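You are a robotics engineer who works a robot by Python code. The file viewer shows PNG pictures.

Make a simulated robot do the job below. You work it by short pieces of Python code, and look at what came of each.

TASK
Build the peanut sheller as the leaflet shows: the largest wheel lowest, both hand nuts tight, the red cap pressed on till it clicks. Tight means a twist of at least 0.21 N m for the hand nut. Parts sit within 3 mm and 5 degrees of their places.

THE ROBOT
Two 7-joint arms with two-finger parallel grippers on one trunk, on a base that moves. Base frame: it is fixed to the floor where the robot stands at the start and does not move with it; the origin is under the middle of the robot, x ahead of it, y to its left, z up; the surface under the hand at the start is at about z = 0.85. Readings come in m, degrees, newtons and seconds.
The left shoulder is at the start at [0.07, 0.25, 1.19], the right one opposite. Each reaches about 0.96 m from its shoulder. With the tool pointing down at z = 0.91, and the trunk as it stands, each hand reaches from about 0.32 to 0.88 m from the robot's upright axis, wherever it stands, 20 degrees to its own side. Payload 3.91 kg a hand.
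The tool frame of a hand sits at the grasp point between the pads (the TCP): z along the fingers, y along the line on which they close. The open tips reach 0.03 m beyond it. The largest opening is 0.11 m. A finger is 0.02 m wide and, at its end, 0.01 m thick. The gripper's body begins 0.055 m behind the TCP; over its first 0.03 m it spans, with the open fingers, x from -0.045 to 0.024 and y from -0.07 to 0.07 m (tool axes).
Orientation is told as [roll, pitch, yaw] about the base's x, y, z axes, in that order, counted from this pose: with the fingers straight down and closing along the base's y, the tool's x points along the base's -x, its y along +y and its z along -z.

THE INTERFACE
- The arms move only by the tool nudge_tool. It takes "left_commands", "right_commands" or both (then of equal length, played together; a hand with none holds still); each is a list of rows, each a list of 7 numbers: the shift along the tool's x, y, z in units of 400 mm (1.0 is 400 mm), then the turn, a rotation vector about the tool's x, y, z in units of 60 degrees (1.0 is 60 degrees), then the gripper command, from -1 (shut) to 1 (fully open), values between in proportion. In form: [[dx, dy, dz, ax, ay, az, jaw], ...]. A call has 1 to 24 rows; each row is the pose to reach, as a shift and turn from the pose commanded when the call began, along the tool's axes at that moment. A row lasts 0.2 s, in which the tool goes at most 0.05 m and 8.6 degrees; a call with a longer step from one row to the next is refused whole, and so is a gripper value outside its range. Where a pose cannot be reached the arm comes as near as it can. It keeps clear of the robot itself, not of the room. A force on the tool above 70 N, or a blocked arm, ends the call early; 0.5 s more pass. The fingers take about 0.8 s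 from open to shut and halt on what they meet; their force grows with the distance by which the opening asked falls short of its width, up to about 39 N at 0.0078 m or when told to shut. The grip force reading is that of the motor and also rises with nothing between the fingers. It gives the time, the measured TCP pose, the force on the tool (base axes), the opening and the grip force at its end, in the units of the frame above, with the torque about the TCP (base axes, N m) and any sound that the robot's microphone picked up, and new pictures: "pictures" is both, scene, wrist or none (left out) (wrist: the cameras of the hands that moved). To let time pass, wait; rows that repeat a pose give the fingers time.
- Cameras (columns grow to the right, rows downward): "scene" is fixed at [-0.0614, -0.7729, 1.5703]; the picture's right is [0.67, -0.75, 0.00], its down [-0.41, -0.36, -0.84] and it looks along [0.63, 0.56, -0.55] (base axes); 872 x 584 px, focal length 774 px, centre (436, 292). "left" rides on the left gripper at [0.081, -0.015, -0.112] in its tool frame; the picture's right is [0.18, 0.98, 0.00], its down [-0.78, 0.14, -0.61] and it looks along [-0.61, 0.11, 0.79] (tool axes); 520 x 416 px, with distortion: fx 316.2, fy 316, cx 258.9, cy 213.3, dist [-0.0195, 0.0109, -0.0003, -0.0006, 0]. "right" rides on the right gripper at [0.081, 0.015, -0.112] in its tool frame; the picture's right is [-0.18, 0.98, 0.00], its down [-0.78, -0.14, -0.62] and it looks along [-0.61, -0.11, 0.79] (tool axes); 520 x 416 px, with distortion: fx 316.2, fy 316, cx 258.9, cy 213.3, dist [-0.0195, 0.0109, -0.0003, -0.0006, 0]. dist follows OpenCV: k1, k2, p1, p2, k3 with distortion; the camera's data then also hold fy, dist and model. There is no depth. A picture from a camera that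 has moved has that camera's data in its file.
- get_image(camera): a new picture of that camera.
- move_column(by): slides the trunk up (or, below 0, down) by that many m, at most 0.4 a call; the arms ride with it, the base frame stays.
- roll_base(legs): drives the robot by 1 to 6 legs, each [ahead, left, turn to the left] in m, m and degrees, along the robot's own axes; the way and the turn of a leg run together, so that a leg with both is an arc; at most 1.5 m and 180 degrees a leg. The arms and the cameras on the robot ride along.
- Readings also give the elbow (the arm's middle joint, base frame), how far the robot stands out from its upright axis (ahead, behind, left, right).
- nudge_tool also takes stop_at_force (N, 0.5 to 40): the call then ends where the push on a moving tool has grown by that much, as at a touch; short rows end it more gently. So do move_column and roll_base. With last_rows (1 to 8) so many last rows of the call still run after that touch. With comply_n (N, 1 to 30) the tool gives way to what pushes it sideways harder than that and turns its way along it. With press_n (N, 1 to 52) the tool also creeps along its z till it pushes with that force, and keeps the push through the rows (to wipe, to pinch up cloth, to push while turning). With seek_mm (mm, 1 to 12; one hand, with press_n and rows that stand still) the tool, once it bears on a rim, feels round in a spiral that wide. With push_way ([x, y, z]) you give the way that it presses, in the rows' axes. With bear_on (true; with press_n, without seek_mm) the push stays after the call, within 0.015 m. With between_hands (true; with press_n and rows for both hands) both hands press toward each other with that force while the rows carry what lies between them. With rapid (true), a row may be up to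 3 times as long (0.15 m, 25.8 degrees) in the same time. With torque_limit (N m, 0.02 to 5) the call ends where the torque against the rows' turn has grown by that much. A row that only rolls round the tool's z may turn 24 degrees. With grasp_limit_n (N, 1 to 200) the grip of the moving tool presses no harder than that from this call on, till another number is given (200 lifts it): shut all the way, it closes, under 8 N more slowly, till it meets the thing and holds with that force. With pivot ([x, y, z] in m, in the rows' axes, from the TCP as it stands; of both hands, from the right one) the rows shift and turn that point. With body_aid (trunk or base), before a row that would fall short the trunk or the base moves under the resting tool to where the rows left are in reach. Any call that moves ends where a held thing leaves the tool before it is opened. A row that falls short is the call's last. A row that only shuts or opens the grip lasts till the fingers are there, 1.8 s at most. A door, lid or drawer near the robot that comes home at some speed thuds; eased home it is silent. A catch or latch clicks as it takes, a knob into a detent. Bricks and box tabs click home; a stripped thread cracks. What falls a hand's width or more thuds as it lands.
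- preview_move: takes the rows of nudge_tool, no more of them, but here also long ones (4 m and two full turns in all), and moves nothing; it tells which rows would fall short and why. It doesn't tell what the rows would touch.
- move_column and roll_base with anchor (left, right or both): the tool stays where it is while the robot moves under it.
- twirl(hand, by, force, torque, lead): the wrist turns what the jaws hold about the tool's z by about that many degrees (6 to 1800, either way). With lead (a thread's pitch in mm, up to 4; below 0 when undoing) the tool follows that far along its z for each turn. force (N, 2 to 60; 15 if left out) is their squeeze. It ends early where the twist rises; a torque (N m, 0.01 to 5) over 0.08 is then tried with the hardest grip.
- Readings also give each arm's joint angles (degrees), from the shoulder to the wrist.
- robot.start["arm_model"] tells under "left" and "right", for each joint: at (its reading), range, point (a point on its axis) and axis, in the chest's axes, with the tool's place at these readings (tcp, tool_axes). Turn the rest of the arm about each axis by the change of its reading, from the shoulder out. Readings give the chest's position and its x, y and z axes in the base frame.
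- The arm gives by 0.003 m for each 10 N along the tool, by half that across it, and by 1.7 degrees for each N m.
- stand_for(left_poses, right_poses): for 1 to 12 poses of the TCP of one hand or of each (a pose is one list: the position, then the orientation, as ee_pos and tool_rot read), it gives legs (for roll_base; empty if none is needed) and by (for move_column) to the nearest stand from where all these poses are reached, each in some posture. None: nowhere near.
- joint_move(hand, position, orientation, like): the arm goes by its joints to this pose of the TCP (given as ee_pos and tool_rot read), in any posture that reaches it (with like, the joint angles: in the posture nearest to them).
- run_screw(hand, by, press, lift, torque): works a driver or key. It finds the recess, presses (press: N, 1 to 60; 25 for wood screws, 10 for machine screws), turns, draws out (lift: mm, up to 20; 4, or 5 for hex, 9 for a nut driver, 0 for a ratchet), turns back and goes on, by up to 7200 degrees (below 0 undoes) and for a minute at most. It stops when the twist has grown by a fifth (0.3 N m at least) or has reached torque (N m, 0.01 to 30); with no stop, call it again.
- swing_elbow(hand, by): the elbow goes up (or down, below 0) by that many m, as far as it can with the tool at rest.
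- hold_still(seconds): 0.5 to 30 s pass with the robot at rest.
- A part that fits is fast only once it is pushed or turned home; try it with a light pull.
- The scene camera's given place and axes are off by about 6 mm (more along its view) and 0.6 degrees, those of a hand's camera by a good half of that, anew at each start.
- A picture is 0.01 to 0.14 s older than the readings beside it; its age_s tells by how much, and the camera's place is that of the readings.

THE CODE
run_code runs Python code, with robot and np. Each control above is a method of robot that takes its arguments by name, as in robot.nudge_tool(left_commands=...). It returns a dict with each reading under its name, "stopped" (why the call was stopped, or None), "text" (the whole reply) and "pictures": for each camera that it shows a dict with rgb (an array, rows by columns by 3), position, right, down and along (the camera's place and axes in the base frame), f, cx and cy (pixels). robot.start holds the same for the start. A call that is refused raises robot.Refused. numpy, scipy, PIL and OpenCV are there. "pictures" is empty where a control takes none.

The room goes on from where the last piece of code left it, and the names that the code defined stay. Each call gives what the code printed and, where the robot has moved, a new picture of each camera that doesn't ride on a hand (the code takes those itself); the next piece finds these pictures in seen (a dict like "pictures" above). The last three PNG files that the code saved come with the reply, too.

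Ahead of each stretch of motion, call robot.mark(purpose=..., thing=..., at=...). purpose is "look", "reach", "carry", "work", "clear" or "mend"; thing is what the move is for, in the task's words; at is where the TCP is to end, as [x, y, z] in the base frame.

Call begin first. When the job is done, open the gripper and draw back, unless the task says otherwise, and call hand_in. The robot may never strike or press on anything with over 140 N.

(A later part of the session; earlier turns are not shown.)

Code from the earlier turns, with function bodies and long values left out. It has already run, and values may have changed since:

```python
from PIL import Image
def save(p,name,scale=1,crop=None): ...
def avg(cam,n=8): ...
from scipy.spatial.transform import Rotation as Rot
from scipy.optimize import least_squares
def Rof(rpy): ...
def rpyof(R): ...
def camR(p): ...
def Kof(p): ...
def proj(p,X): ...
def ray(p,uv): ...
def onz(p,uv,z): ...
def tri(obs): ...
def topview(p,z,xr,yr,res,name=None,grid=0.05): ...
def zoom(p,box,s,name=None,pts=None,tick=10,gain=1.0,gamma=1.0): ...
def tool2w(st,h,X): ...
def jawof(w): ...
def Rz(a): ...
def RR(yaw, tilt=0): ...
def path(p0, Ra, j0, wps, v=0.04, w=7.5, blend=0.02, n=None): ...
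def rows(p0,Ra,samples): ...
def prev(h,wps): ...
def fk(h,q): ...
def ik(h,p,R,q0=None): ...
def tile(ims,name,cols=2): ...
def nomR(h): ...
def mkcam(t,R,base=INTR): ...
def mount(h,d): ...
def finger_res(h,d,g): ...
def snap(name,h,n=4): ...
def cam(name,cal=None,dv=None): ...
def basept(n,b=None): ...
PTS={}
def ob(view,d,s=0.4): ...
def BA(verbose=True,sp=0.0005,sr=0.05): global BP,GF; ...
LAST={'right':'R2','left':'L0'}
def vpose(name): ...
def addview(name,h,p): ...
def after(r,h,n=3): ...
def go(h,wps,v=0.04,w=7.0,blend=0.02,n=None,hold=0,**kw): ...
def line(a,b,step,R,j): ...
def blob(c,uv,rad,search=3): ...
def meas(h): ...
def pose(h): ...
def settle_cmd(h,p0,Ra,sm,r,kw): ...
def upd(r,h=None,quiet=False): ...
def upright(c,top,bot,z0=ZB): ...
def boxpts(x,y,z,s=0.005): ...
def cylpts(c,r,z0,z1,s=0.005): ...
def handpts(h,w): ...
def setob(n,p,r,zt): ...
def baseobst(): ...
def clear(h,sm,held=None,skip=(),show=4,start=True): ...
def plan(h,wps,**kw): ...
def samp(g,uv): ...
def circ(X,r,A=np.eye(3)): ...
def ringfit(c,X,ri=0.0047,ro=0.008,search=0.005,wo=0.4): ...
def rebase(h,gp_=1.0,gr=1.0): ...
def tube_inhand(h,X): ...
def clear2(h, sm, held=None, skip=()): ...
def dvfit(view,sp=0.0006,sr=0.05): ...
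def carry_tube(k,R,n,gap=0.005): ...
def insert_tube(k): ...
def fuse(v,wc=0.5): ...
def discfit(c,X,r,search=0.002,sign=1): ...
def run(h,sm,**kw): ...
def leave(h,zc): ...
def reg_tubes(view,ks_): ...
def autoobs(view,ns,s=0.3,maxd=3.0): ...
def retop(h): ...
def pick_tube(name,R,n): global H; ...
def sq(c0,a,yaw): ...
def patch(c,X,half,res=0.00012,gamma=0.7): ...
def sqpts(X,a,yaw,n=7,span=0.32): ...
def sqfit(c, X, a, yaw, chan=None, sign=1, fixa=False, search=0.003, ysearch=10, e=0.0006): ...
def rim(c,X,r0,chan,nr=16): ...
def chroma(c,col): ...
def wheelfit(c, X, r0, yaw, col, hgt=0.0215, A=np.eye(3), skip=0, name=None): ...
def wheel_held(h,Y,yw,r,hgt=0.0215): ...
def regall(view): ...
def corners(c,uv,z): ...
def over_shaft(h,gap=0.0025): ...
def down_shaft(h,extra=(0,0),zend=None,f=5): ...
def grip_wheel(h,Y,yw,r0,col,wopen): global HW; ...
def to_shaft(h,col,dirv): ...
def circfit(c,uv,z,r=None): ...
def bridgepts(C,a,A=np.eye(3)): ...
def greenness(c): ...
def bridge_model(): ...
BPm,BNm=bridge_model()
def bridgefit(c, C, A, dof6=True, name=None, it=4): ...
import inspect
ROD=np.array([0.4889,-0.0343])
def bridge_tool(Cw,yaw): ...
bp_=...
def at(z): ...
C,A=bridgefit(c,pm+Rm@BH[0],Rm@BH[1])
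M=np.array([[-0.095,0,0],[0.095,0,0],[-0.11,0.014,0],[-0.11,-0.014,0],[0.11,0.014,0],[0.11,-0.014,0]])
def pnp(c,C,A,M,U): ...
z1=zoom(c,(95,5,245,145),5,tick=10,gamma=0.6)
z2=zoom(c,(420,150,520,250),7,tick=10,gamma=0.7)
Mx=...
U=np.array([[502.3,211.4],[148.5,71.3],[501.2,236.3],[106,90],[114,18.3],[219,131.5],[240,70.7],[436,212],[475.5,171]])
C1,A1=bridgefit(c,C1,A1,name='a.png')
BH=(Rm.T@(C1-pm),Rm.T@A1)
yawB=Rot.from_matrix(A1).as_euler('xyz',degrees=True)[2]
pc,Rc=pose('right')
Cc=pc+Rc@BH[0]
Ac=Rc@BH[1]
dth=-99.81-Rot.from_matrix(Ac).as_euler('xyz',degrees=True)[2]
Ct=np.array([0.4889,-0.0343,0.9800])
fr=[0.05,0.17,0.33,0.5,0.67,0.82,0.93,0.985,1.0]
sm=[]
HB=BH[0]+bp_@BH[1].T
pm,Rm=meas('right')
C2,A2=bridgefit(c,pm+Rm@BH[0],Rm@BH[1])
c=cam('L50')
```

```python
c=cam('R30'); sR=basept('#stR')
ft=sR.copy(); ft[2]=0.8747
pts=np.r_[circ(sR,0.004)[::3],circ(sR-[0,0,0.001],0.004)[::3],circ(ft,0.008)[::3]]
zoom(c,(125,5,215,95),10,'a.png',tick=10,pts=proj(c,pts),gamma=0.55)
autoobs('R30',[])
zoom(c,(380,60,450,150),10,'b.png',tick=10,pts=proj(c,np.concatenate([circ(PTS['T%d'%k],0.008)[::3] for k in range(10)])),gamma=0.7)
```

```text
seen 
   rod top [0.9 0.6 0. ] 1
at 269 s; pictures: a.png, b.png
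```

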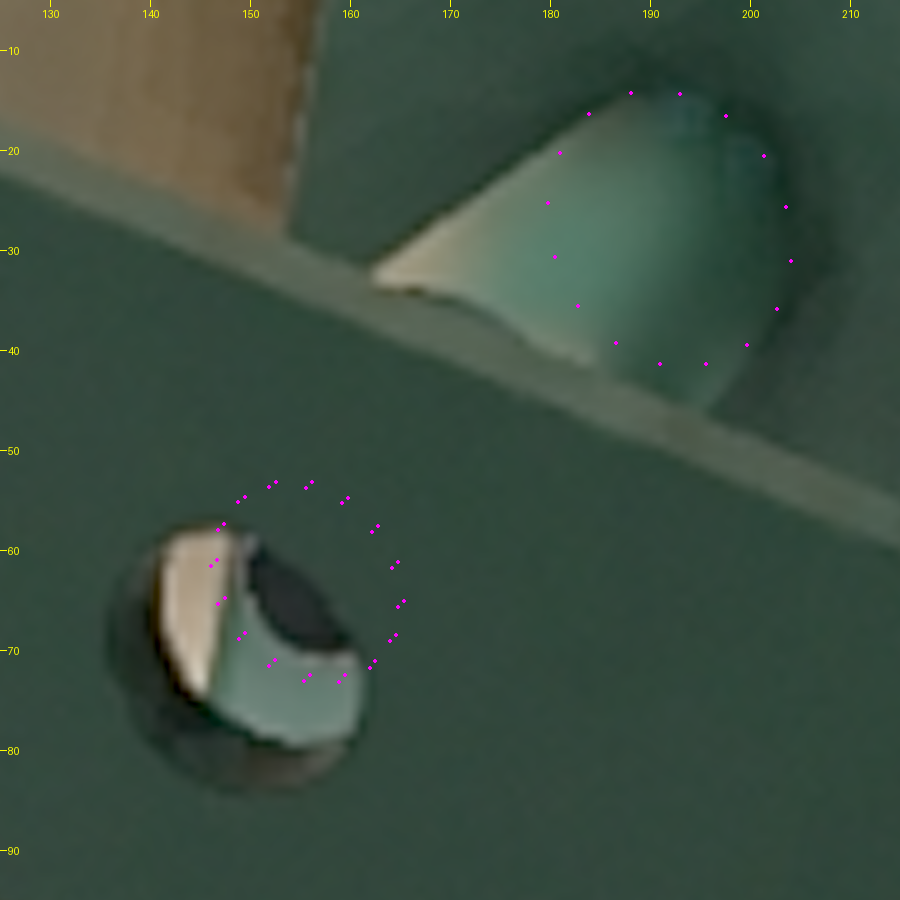

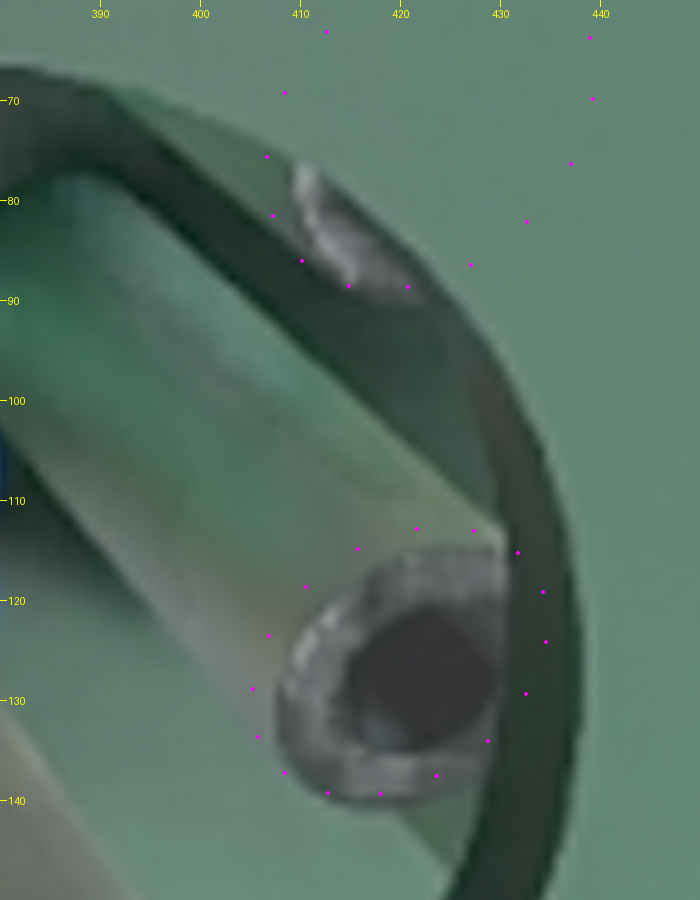

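```python
pc,Rc=pose('right'); Cc=pc+Rc@BH[0]
Rn=Rz(0.15)@Rc; Cn=Cc+np.array([0.0001,-0.0002,0]); pn=Cn-Rn@BH[0]
sm=[(np.array([pn[0],pn[1],z]),Rn,-1) for z in [1.002,1.0,0.9985,0.997,0.9955,0.9935,0.991,0.989,0.9878]]
r=run('right',sm,stop_at_force=3.5); print(r['stopped'])
c=cam(LAST['right']); pm,Rm=meas('right')
C2,A2=bridgefit(c,pm+Rm@BH[0],Rm@BH[1])
print('in hand',Rm.T@(C2-pm),BH[0],Rot.from_matrix((Rm.T@A2)@BH[1].T).as_rotvec()*57.3); print('holes',C2+Mx[:2]@A2.T)
zoom(c,(60,0,520,270),3,'a.png',tick=20,gamma=0.6)
snap('L51','left',3); c=cam('L51'); zoom(c,(0,0,130,130),7,'b.png',tick=10,pts=np.r_[proj(c,np.array([basept('#stL')])),proj(c,C2+BPm@A2.T)],gamma=0.7)
```

```text
t 270.9 right [0.5059, -0.0797, 0.987] [-0.2, -0.2, 22.2] F [-0.3, 0.2, -2.1] T [-0.08, -0.02, -0.01] open 0.0243 39.4
   view R31 fused [ 0.5061 -0.0804  0.988 ] [-0.2  -0.19 22.27]
   meas-cmd mm [-1.2 -0.3  0.2] [ 0.01  0.09 -0.4 ]
   q [86.6, 31.4, -87.5, 112.1, -92.9, 91.8, -121.7]
None
   bridge [ 0.4881 -0.0347  0.9644] rpy [  -0.09   -0.13 -100.15] n 160 med 0.26
in hand [-0.0006  0.0493  0.0235] [-0.0006  0.0493  0.0236] [ 0.2412 -0.4384  0.0896]
holes [[ 0.5048  0.0589  0.9641]
 [ 0.4713 -0.1282  0.9646]]
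at 271 s; pictures: scene, a.png, b.png
```

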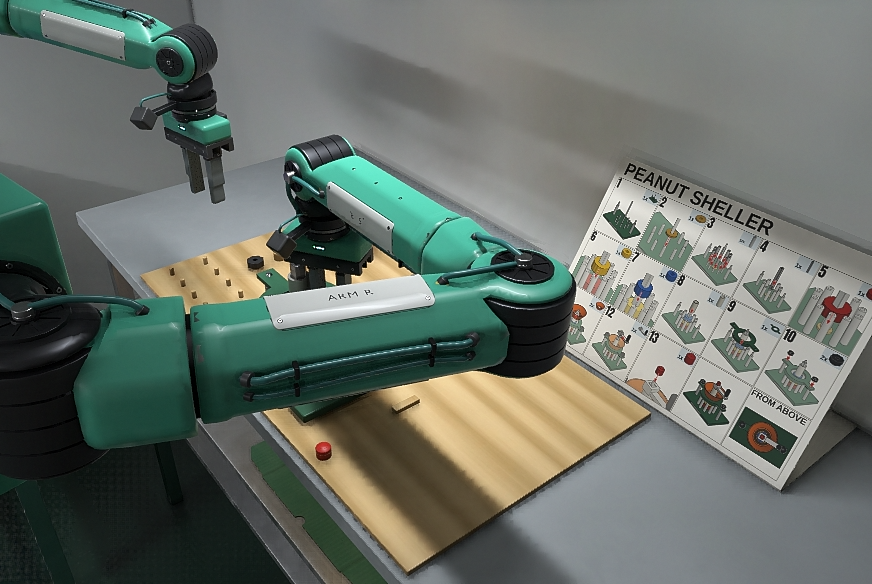

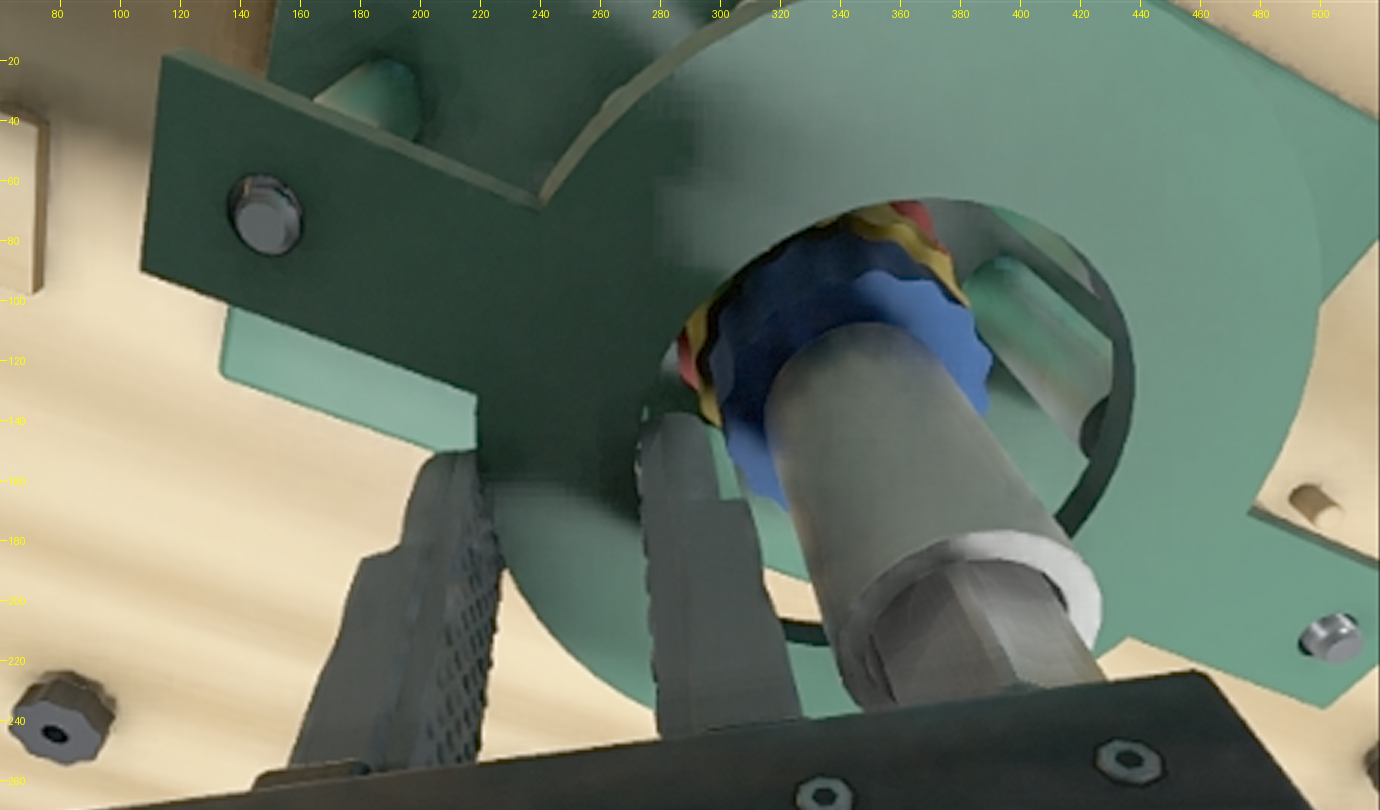

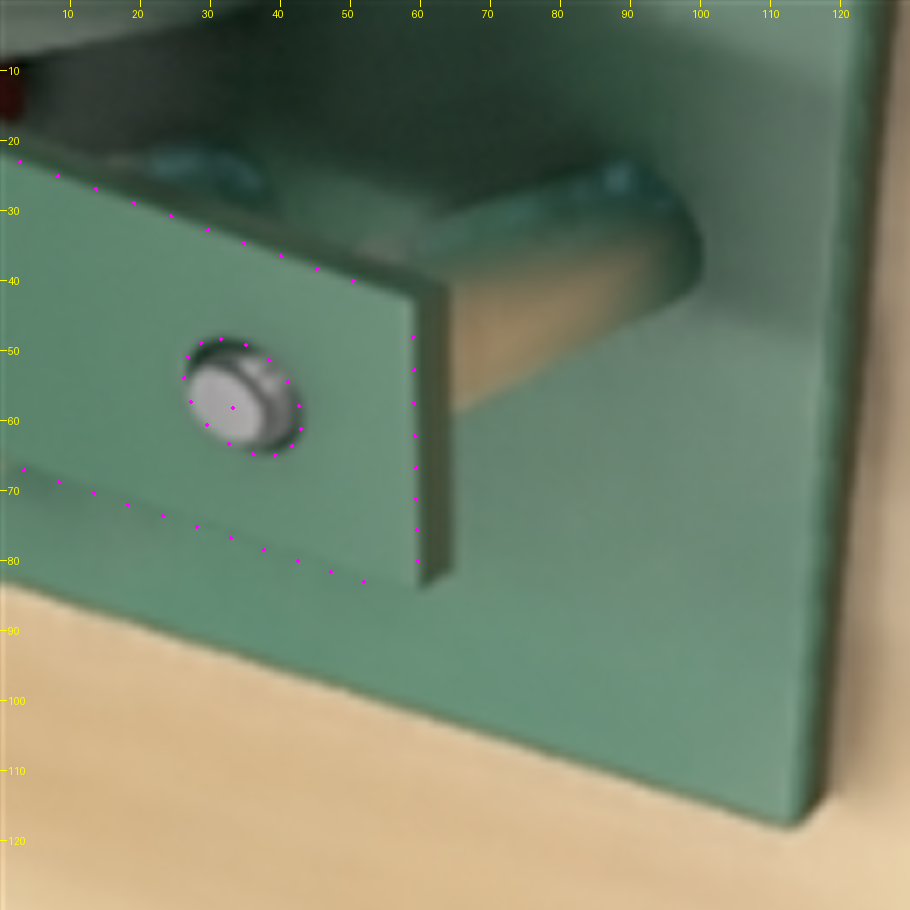

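```python
pc,Rc=pose('right')
robot.mark(purpose="clear",thing="bridge",at=[float(pc[0]),float(pc[1]),0.988])
q=pc+Rc@np.array([0,-0.0005,0])
r=run('right',[(q,Rc,jawof(0.030)),(q,Rc,jawof(0.030)),(q,Rc,jawof(0.030))])
c=cam(LAST['right'])
C3,A3=bridgefit(c,np.array([0.4885,-0.0345,0.9523]),Rz(-99.9))
zoom(c,(60,0,520,270),3,'a.png',tick=20,gamma=0.6,pts=proj(c,C3+BPm@A3.T))
snap('L52','left',3); c=cam('L52'); zoom(c,(0,0,130,130),7,'b.png',tick=10,pts=np.r_[proj(c,np.array([basept('#stL')])),proj(c,C3+BPm@A3.T)],gamma=0.7)
```

```text
t 271.9 right [0.5071, -0.0793, 0.9879] [-0.2, -0.2, 22.2] F [-0.7, 0.7, 0.6] T [0.0, 0.0, -0.02] open 0.0304 0.0
   view R32 fused [ 0.5077 -0.0802  0.9885] [-0.22 -0.25 22.28]
   meas-cmd mm [0.2 0.4 0.7] [ 0.01  0.03 -0.4 ]
   q [86.6, 31.4, -87.4, 112.0, -92.8, 91.8, -121.9]
   bridge [ 0.4893 -0.0343  0.9536] rpy [   0.09    0.08 -100.16] n 177 med 0.28
at 272 s; pictures: scene, a.png, b.png
```

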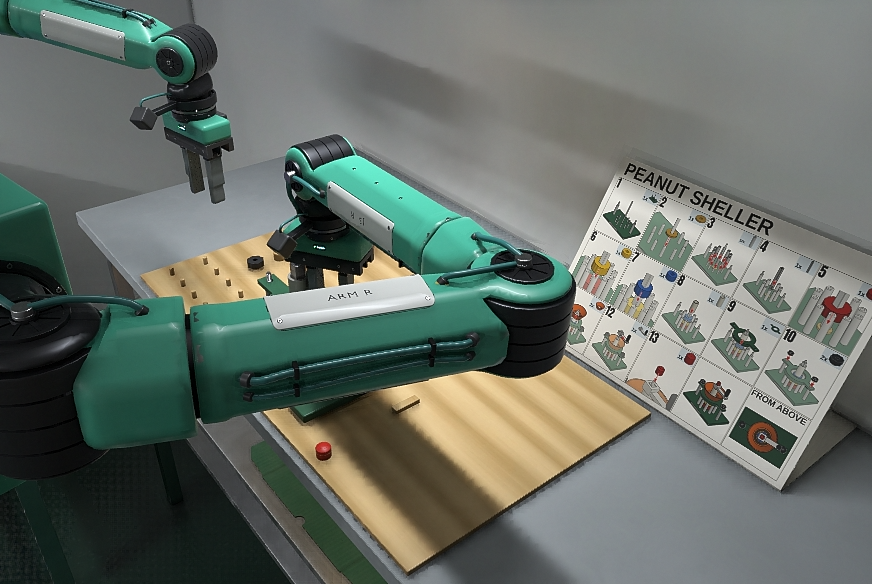

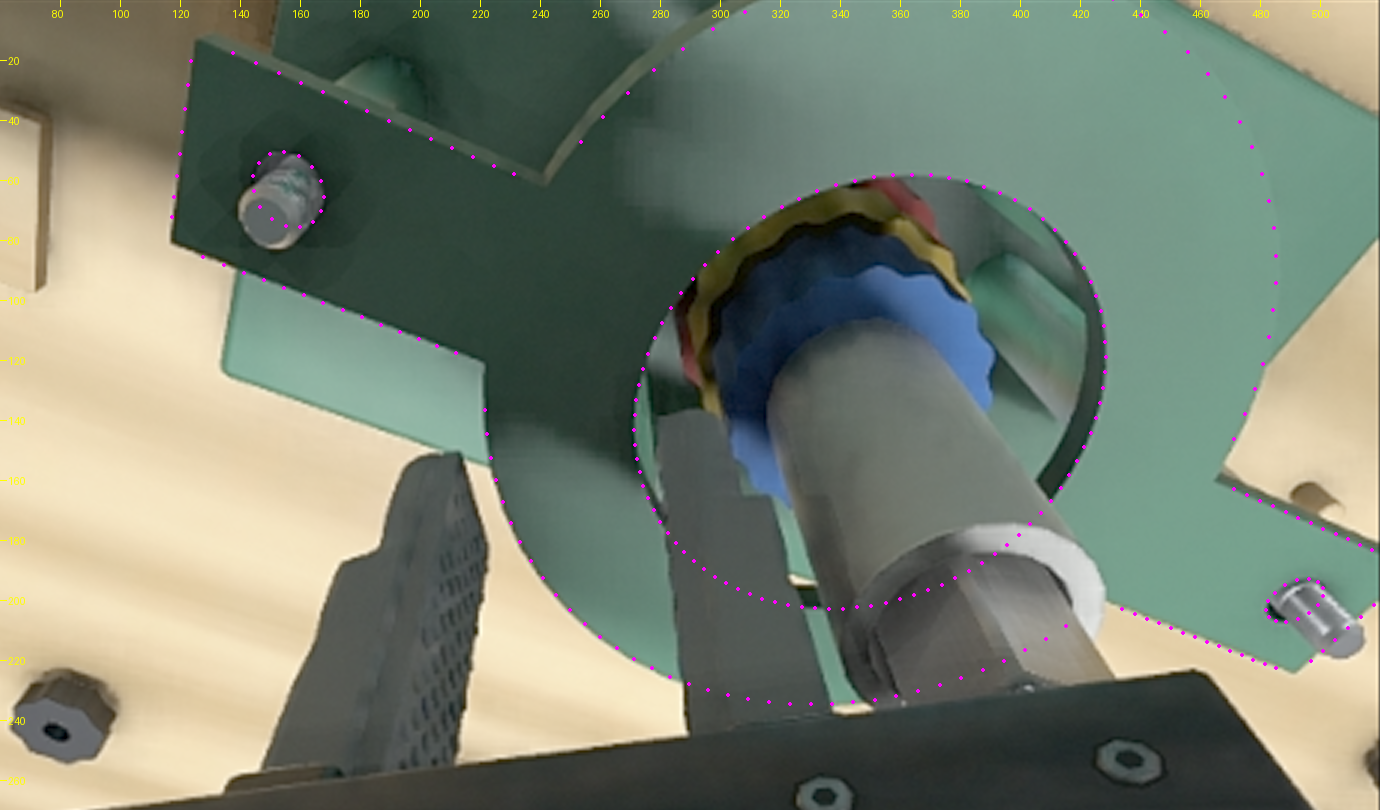

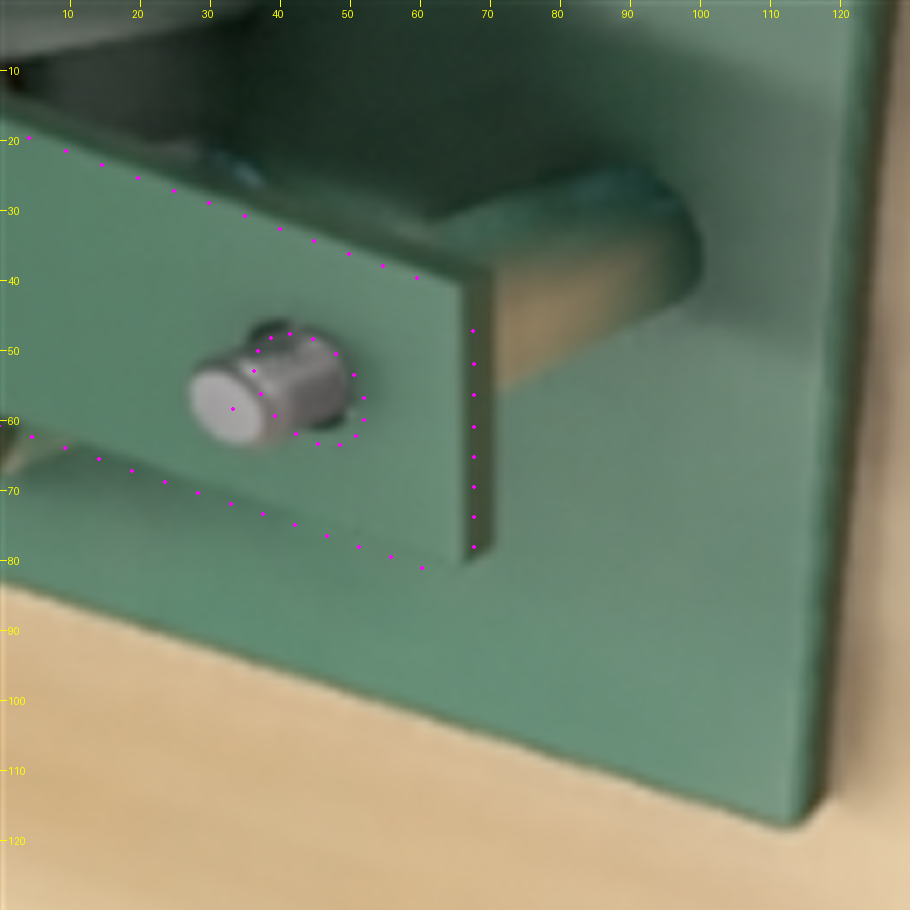

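```python
ims=[]
for v in ['R30','R32']:
    c=cam(v); u=proj(c,np.array([[0.6777,-0.2204,0.872]]))[0]; ims.append(zoom(c,(u[0]-25,u[1]-25,u[0]+25,u[1]+25),9,tick=10,gamma=0.55))
c=cam('L52'); u=proj(c,np.array([[0.6037,0.2379,0.872]]))[0]; ims.append(zoom(c,(u[0]-25,u[1]-25,u[0]+25,u[1]+25),9,tick=10,gamma=0.55))
snap('Sx','scene',6); c=cam('Sx'); u=proj(c,np.array([[0.6037,0.2379,0.872]]))[0]; ims.append(zoom(c,(u[0]-12.5,u[1]-12.5,u[0]+12.5,u[1]+12.5),18,tick=5,gamma=0.55))
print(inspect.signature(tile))
W=Image.new('RGB',(900,900))
for i,im in enumerate(ims): W.paste(im,((i%2)*450,(i//2)*450))
W.save('a.png')
Image.fromarray(np.clip(cam('L52')['rgb'],0,255).astype(np.uint8)).resize((1040,832)).save('b.png')
zoom(c,(670,320,870,480),6,'c.png',tick=20)
```

```text
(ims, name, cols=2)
at 272 s; pictures: a.png, b.png, c.png
```

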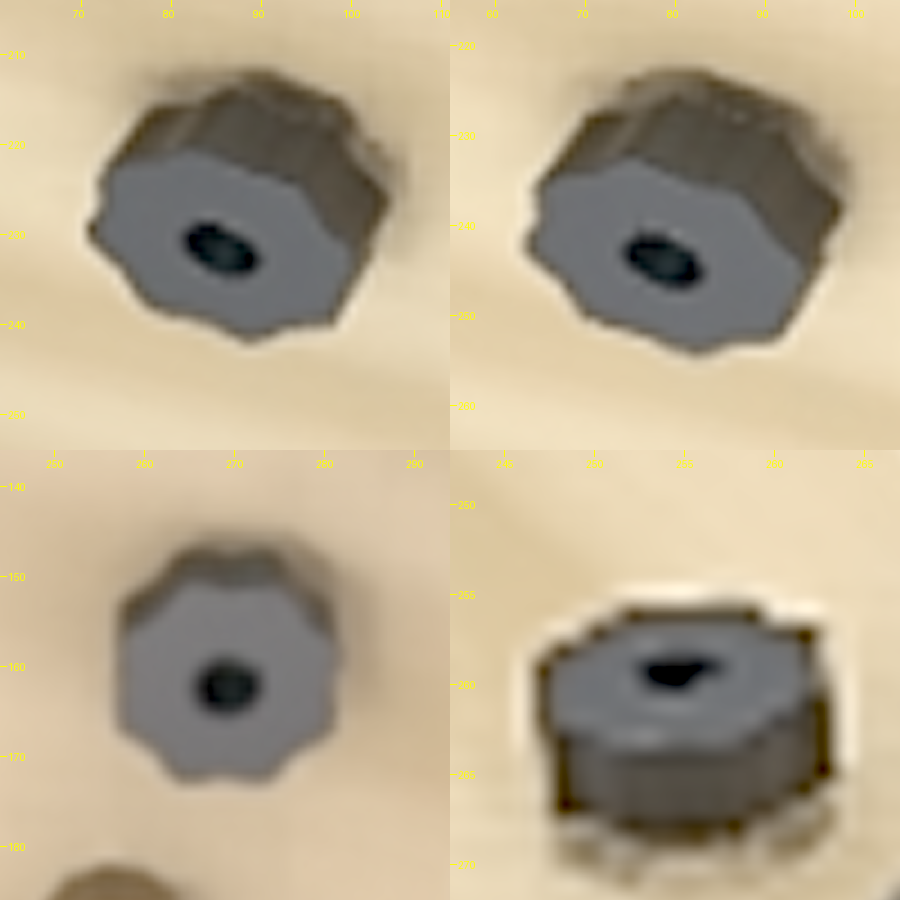

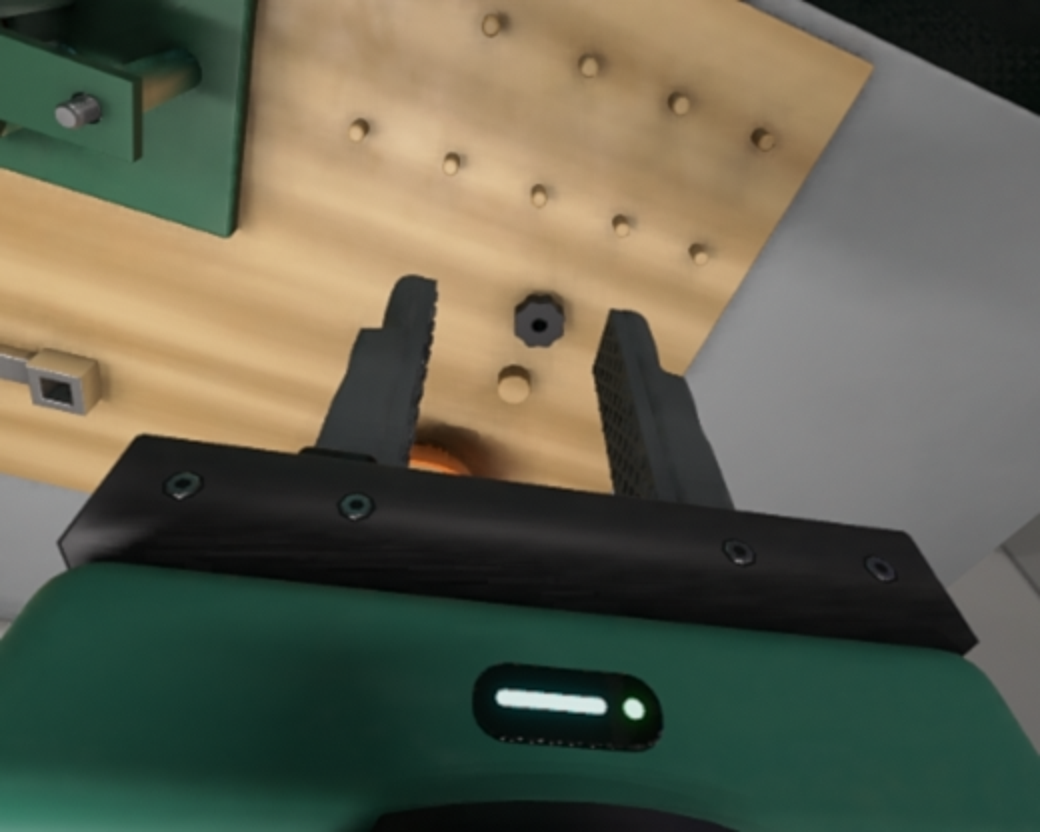

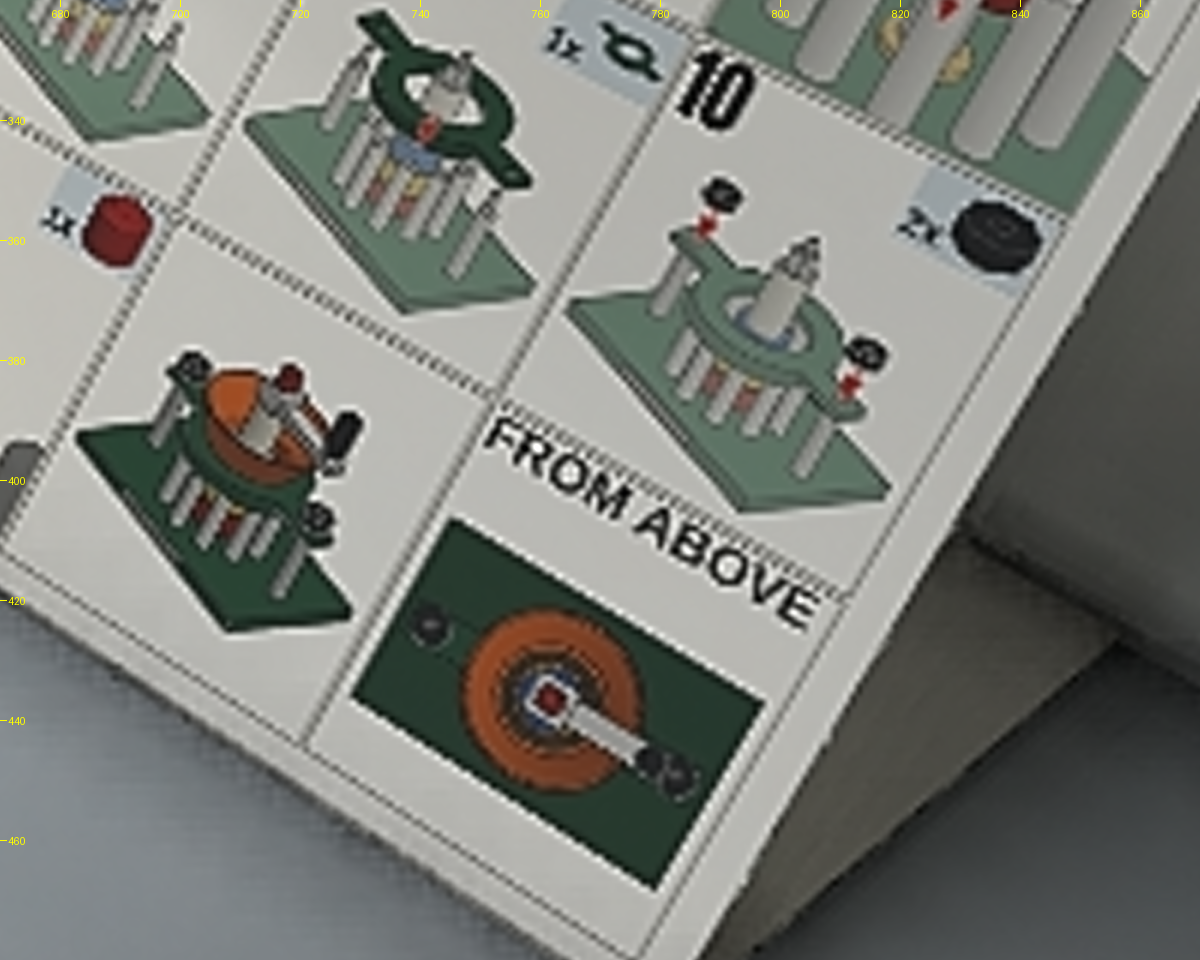

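```python
def nutfit(obs,C0,name=None,fixR=None):
    # obs: list of (view, uvs in any order); fits centre, lobe radius, lobe phase
    def model(x): 
        a=np.radians(x[4]+45*np.arange(8)); return np.c_[x[0]+x[3]*np.cos(a),x[1]+x[3]*np.sin(a),np.full(8,x[2])]
    best=None
    for ph in (0,11,22,33):
        def f(x):
            e=[]
            for v,U in obs:
                u=proj(cam(v),model(x)); U=np.array(U,float); k=np.argmin(np.linalg.norm(U[:,None]-u[None],axis=2),1); e.append((u[k]-U).ravel())
            e.append([(x[2]-C0[2])/0.002, 0 if fixR is None else (x[3]-fixR)/0.0001])
            return np.concatenate(e)
        s=least_squares(f,np.r_[C0,0.015,ph],x_scale=[1e-3]*4+[3])
        if best is None or s.cost<best.cost: best=s
    x=best.x; print('   nut',x[:3],'R',x[3].round(4),'lobe at',(x[4]%45).round(1),'rms',np.sqrt(np.mean(best.fun**2)).round(2)); return x
xL=nutfit([('L52',[(265,150.3),(274,151),(280.5,157.5),(281,167),(274,173),(264,173),(257.2,167),(257.3,157)])],[0.6037,0.2379,0.8747])
xR=nutfit([('R32',[(63,241.7),(65,235.8),(75,232.3),(87,236),(94.5,244.5),(92,252),(82.5,254.2),(70,250)])],[0.6777,-0.2204,0.875])
c=cam('R32')
for uv in [(98.8,238),(94,229.5),(71,227.8)]:
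    X=model=np.array([[xR[0]+xR[3]*np.cos(a),xR[1]+xR[3]*np.sin(a)] for a in np.radians(xR[4]+45*np.arange(8))])
    zs=np.arange(0.85,0.876,0.0002); b=min(((np.linalg.norm(proj(c,np.array([[*q,z]]))[0]-uv),z) for q in X for z in zs)); print(b)
```

```text
nut [0.6031 0.237  0.8747] R 0.0148 lobe at 32.2 rms 0.46
   nut [ 0.6792 -0.2207  0.875 ] R 0.0149 lobe at 5.8 rms 0.37
(np.float64(0.5816559165426202), np.float64(0.8647999999999983))
(np.float64(2.0137810914776217), np.float64(0.8631999999999985))
(np.float64(1.0866155094993446), np.float64(0.8639999999999984))
at 272 s; pictures: none, as the robot has not moved
```

```python
setob('bridge',ROD,0.0625,0.9535)
for s_,n_ in((1,'L'),(-1,'R')):
    for k_,d_ in enumerate((0.075,0.098)): setob('arm%s%d'%(n_,k_),ROD+s_*d_*np.array([np.cos(np.radians(80.19)),np.sin(np.radians(80.19))]),0.018,0.9535)
pc,Rc=pose('right'); Rn=RR(28.3)
NR=np.array([0.6790,-0.2206])
robot.mark(purpose="reach",thing="right hand nut",at=[float(NR[0]),float(NR[1]),0.896])
sm=plan('right',[(pc+Rc@np.array([0,-0.012,0])+[0,0,0.014],Rc,jawof(0.030)),(np.array([0.56,-0.135,1.012]),Rn,jawof(0.036)),(np.array([*NR,0.965]),Rn,jawof(0.044)),(np.array([*NR,0.93]),Rn,jawof(0.044))],v=0.032,blend=0.015)
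sm+=line([*NR,0.93],[*NR,0.915],0.005,Rn,jawof(0.044))
print(len(sm)); clear('right',sm)
r=run('right',sm)
c=cam(LAST['right']); 
def nutpts(x): 
    a=np.radians(x[4]+45*np.arange(8)); return np.c_[x[0]+x[3]*np.cos(a),x[1]+x[3]*np.sin(a),np.full(8,x[2])]
u=proj(c,xR[None,:3])[0]; zoom(c,(u[0]-60,u[1]-55,u[0]+60,u[1]+55),8,'a.png',tick=10,gamma=0.6,pts=proj(c,nutpts(xR)))
```

```text
13
   clear: [('nutR', 'finger', np.float64(10.4), 0.97), ('spacer', 'finger', np.float64(12.5), 0.0), ('rod', 'body', np.float64(13.7), 0.0), ('bridge', 'finger', np.float64(14.1), 0.0)]
t 274.8 right [0.6788, -0.2204, 0.913] [-0.1, -0.3, 28.1] F [0.5, -0.5, 0.6] T [-0.02, 0.0, 0.01] open 0.0444 0.0
   view R33 fused [ 0.6793 -0.2206  0.9137] [-0.09 -0.19 28.15]
   meas-cmd mm [ 0.3  0.  -1.3] [ 0.01 -0.21 -0.15]
   q [81.9, 36.1, -89.4, 81.3, -96.1, 84.7, -162.6]
at 275 s; pictures: scene, a.png
```

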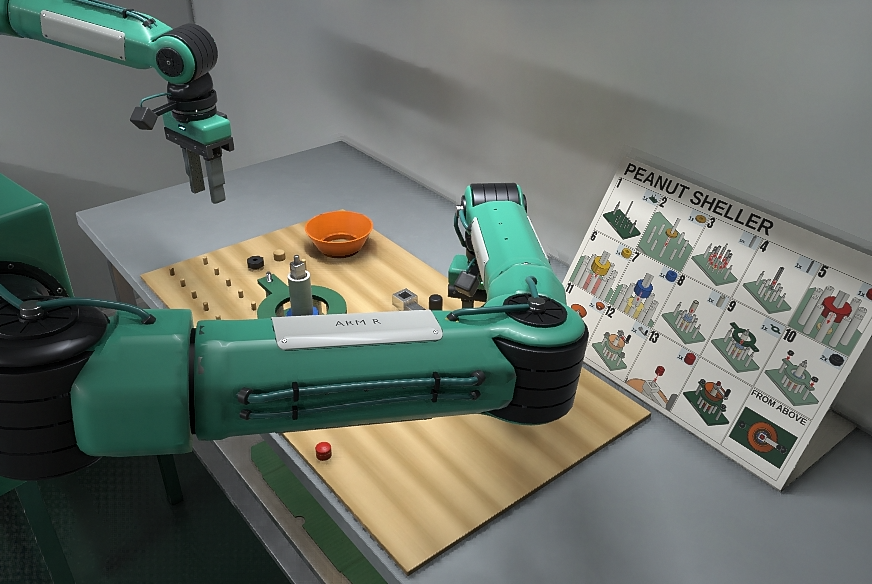

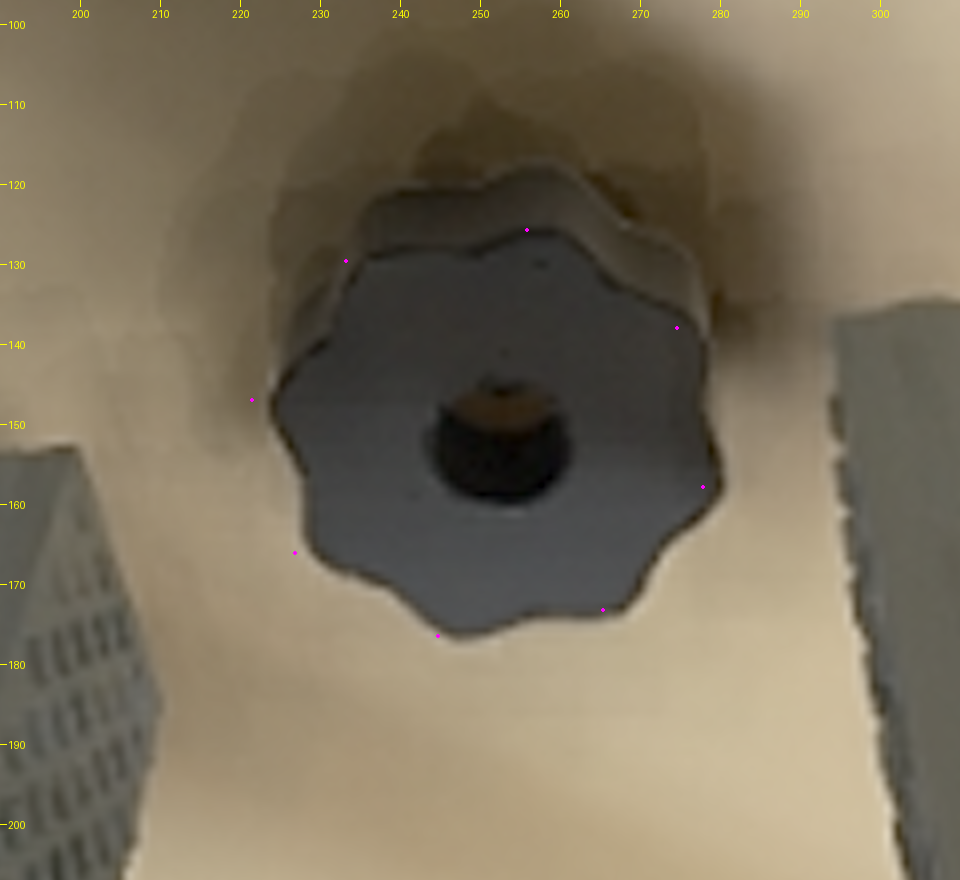

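```python
UR32=[(63,241.7),(65,235.8),(75,232.3),(87,236),(94.5,244.5),(92,252),(82.5,254.2),(70,250)]
U33=[(258.5,125.5),(278,138),(280.5,157.7),(268,173.5),(247,177),(229,166),(223.7,148),(235.7,129)]
x1=nutfit([('R33',U33)],[0.679,-0.2206,0.875]); x2=nutfit([('R33',U33),('R32',UR32)],[0.679,-0.2206,0.875]); x3=nutfit([('R33',U33)],[0.679,-0.2206,0.875],fixR=0.015)
c=cam('R33')
for uv in [(257.5,117.7),(237,121.5),(275.5,128.5)]:
    zs=np.arange(0.85,0.876,0.0002); b=min(((np.linalg.norm(proj(c,np.array([[*q[:2],z]]))[0]-uv),z) for q in nutpts(x1) for z in zs)); print(b)
print(circfit(c,[(243.5,152),(261.3,152.5),(252.5,159.8),(252.5,144.5),(246,157.5),(259,157.5)],x1[2]))
print(robot.start['arm_model']['right'])
```

```text
nut [ 0.6788 -0.2195  0.875 ] R 0.0151 lobe at 5.9 rms 0.31
   nut [ 0.678  -0.2197  0.8764] R 0.015 lobe at 5.8 rms 0.44
   nut [ 0.6785 -0.2195  0.8757] R 0.015 lobe at 5.9 rms 0.33
(np.float64(1.1304629675585853), np.float64(0.8651999999999983))
(np.float64(0.27049855883904145), np.float64(0.8647999999999983))
(np.float64(1.0660423740198621), np.float64(0.8633999999999985))
(array([ 0.6787, -0.2196,  0.875 ]), np.float64(0.004535469017350629), np.float64(0.00014296596671316102))
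{'at': [84.15, 42.71, -60.07, 115.2, -82.64, 115.21, -107.0], 'range': [[-66.0, 170.0], [-23.0, 147.0], [-147.0, 147.0], [2.0, 144.0], [-164.0, 164.0], [-115.0, 115.0], [-172.0, 172.0]], 'point': [[0.0652, -0.1748, 0.0005], [0.0652, -0.2504, 0.0005], [0.1529, -0.3318, -0.0081], [0.3704, -0.5089, -0.0195], [0.4201, -0.4134, 0.0336], [0.486, -0.1958, 0.1413], [0.4864, -0.1958, 0.0863]], 'axis': [[0.0, -1.0, -0.0003], [-0.0978, 0.0003, -0.9952], [0.7313, -0.6782, -0.0721], [-0.252, -0.3669, 0.8955], [0.2621, 0.8648, 0.4282], [-0.9561, 0.2928, -0.0061], [0.0065, 0.0005, -1.0]], 'slides': [False, False, False, False, False, False, False], 'tcp': [0.4873, -0.1957, -0.0487], 'tool_axes': [[-1.0, 0.0004, -0.0065], [0.0004, 1.0, 0.0005], [0.0065, 0.0005, -1.0]]}
at 275 s; pictures: none, as the robot has not moved
```

```python
Rn=RR(28.5); g=np.array([0.6785,-0.2195,0.8978])
sm=line(pose('right')[0],g,0.004,Rn,jawof(0.040))
sm+=[(g,Rn,-1)]
r=run('right',sm,grasp_limit_n=20)
c=cam(LAST['right']); u=proj(c,np.array([[0.6787,-0.2195,0.876]]))[0]
xx=np.array([0.6787,-0.2195,0.8757,0.015,5.9]); zoom(c,(u[0]-60,u[1]-55,u[0]+60,u[1]+55),8,'a.png',tick=10,gamma=0.6,pts=proj(c,nutpts(xx)))
```

```text
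t 277.0 right [0.6777, -0.2188, 0.8975] [0.1, -0.3, 28.1] F [0.3, 0.0, 0.2] T [0.03, 0.0, 0.0] open 0.0274 19.1
   view R34 fused [ 0.6773 -0.2194  0.898 ] [ 0.09 -0.34 28.12]
   meas-cmd mm [-1.2  0.1  0.2] [ 0.24 -0.25 -0.38]
   q [80.7, 36.0, -89.7, 81.2, -96.8, 83.2, -162.5]
at 277 s; pictures: scene, a.png
```

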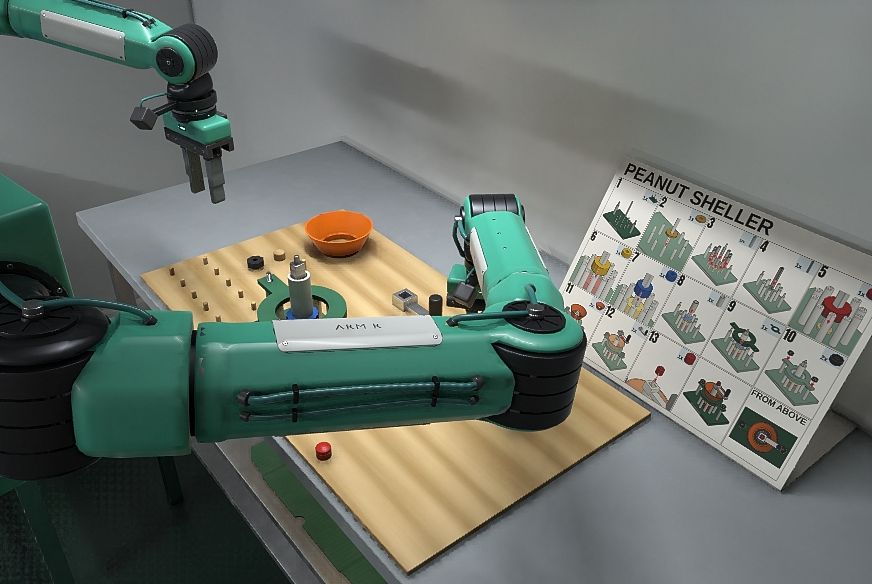

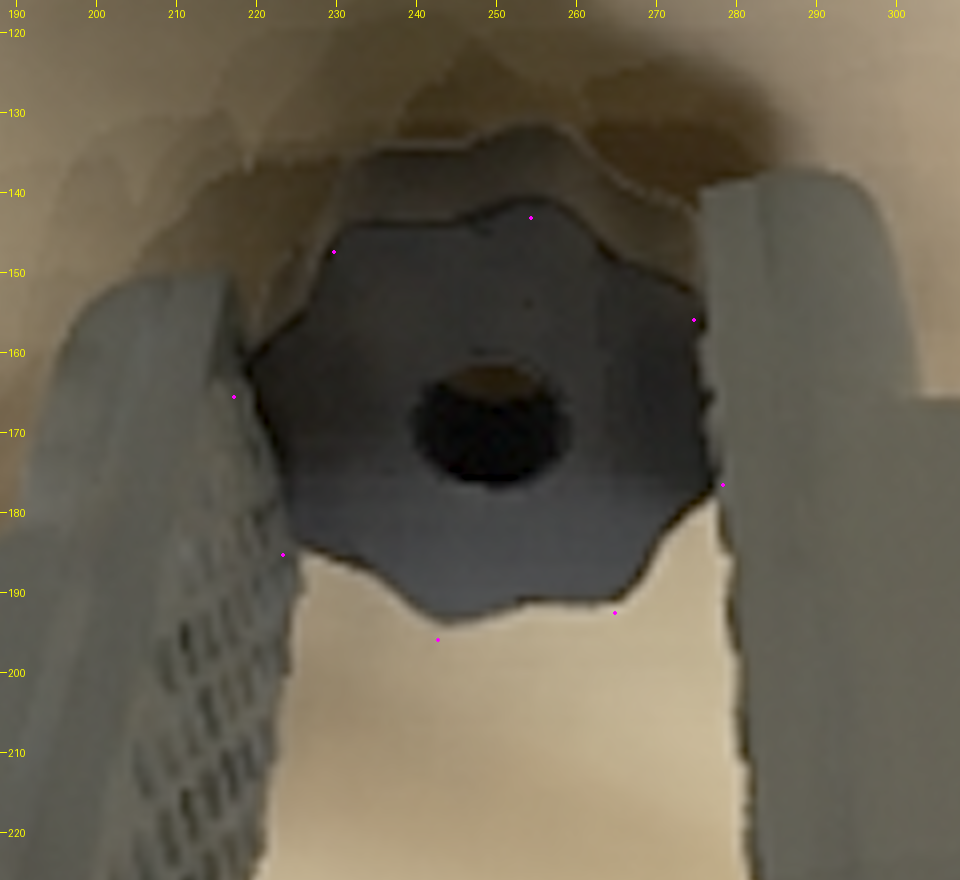

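```python
c=cam('R34'); pm,Rm=meas('right')
U34=[(255.5,140.5),(264.8,191),(243.7,194),(230.5,144.5),(219,162),(277.3,178)]
x4=nutfit([('R34',U34)],[0.678,-0.2195,0.8757],fixR=0.015)
Xh,rh,_=circfit(c,[(239.3,169),(259.3,169),(249.3,177),(249.3,161),(242.3,174.7),(256.3,174.7)],x4[2]); print(Xh,rh)
NH=Rm.T@((x4[:3]+Xh)/2-pm); print('in hand',NH)
# stud against the bridge, from the view after the release
c32=cam('R32'); Xs=circfit(c32,[(140.8,72.5),(157,73.5),(149,81.5),(148,64.5)],0.9667); print(Xs)
zoom(c32,(130,45,175,90),16,'a.png',tick=5,gamma=0.6,pts=proj(c32,circ(basept('#stR'),0.0033)[::3]))
SR=basept('#stR')
pc,Rc=pose('right'); Rn=RR(28.5)
tg=np.array([SR[0],SR[1],0.9667+0.012+0.005])-Rn@NH; print(tg)
robot.mark(purpose="carry",thing="right hand nut",at=[float(tg[0]),float(tg[1]),0.998])
sm=line(pc,pc+[0,0,0.012],0.006,Rn,-1)
sm+=path(sm[-1][0],Rn,-1,[(pc+[-0.005,0,0.05],Rn),(np.array([0.56,-0.17,1.02]),Rn),(tg+[0.01,-0.006,0.022],Rn),(tg+[0,0,0.014],Rn)],v=0.035,blend=0.015)
sm+=line(tg+[0,0,0.014],tg,0.0035,Rn,-1)
HN=NH+np.r_[circ([0,0,0],0.015),circ([0,0,0.012],0.015),circ([0,0,0.012],0.006)]
print(len(sm)); clear('right',sm,held=(HN,0.0275),skip=('nutR',))
r=run('right',sm)
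c=cam(LAST['right']); C4,A4=bridgefit(c,C3,A3)
zoom(c,(130,0,520,270),3.4,'b.png',tick=20,gamma=0.6,pts=proj(c,np.r_[C4+BPm@A4.T,circ(SR,0.004)[::4]]))
```

```text
nut [ 0.6778 -0.2195  0.8753] R 0.015 lobe at 3.8 rms 0.97
[ 0.6777 -0.2193  0.8753] 0.004629254188353388
in hand [-0.0003 -0.0003  0.0228]
(array([ 0.473 , -0.1273,  0.9667]), np.float64(0.003194369782885174), np.float64(2.7661814800459747e-05))
[ 0.4723 -0.1276  1.0065]
16
   clear: [('studR', 'held', np.float64(5.4), 0.97), ('studR', 'finger', np.float64(13.9), 0.97), ('armR0', 'held', np.float64(18.2), 0.97), ('armR1', 'held', np.float64(18.2), 0.97)]
t 280.5 right [0.4702, -0.1283, 1.0066] [0.1, -0.3, 28.1] F [-0.4, 0.4, -0.3] T [-0.02, -0.02, 0.02] open 0.0273 19.6
   view R35 fused [ 0.4704 -0.1285  1.0067] [ 0.09 -0.26 28.07]
   meas-cmd mm [-1.9 -0.9  0.2] [ 0.2  -0.19 -0.43]
   q [87.5, 39.8, -85.8, 121.0, -90.7, 92.9, -126.9]
   bridge [ 0.4879 -0.0357  0.955 ] rpy [   0.84    0.22 -100.2 ] n 112 med 0.27
at 281 s; pictures: scene, a.png, b.png
```

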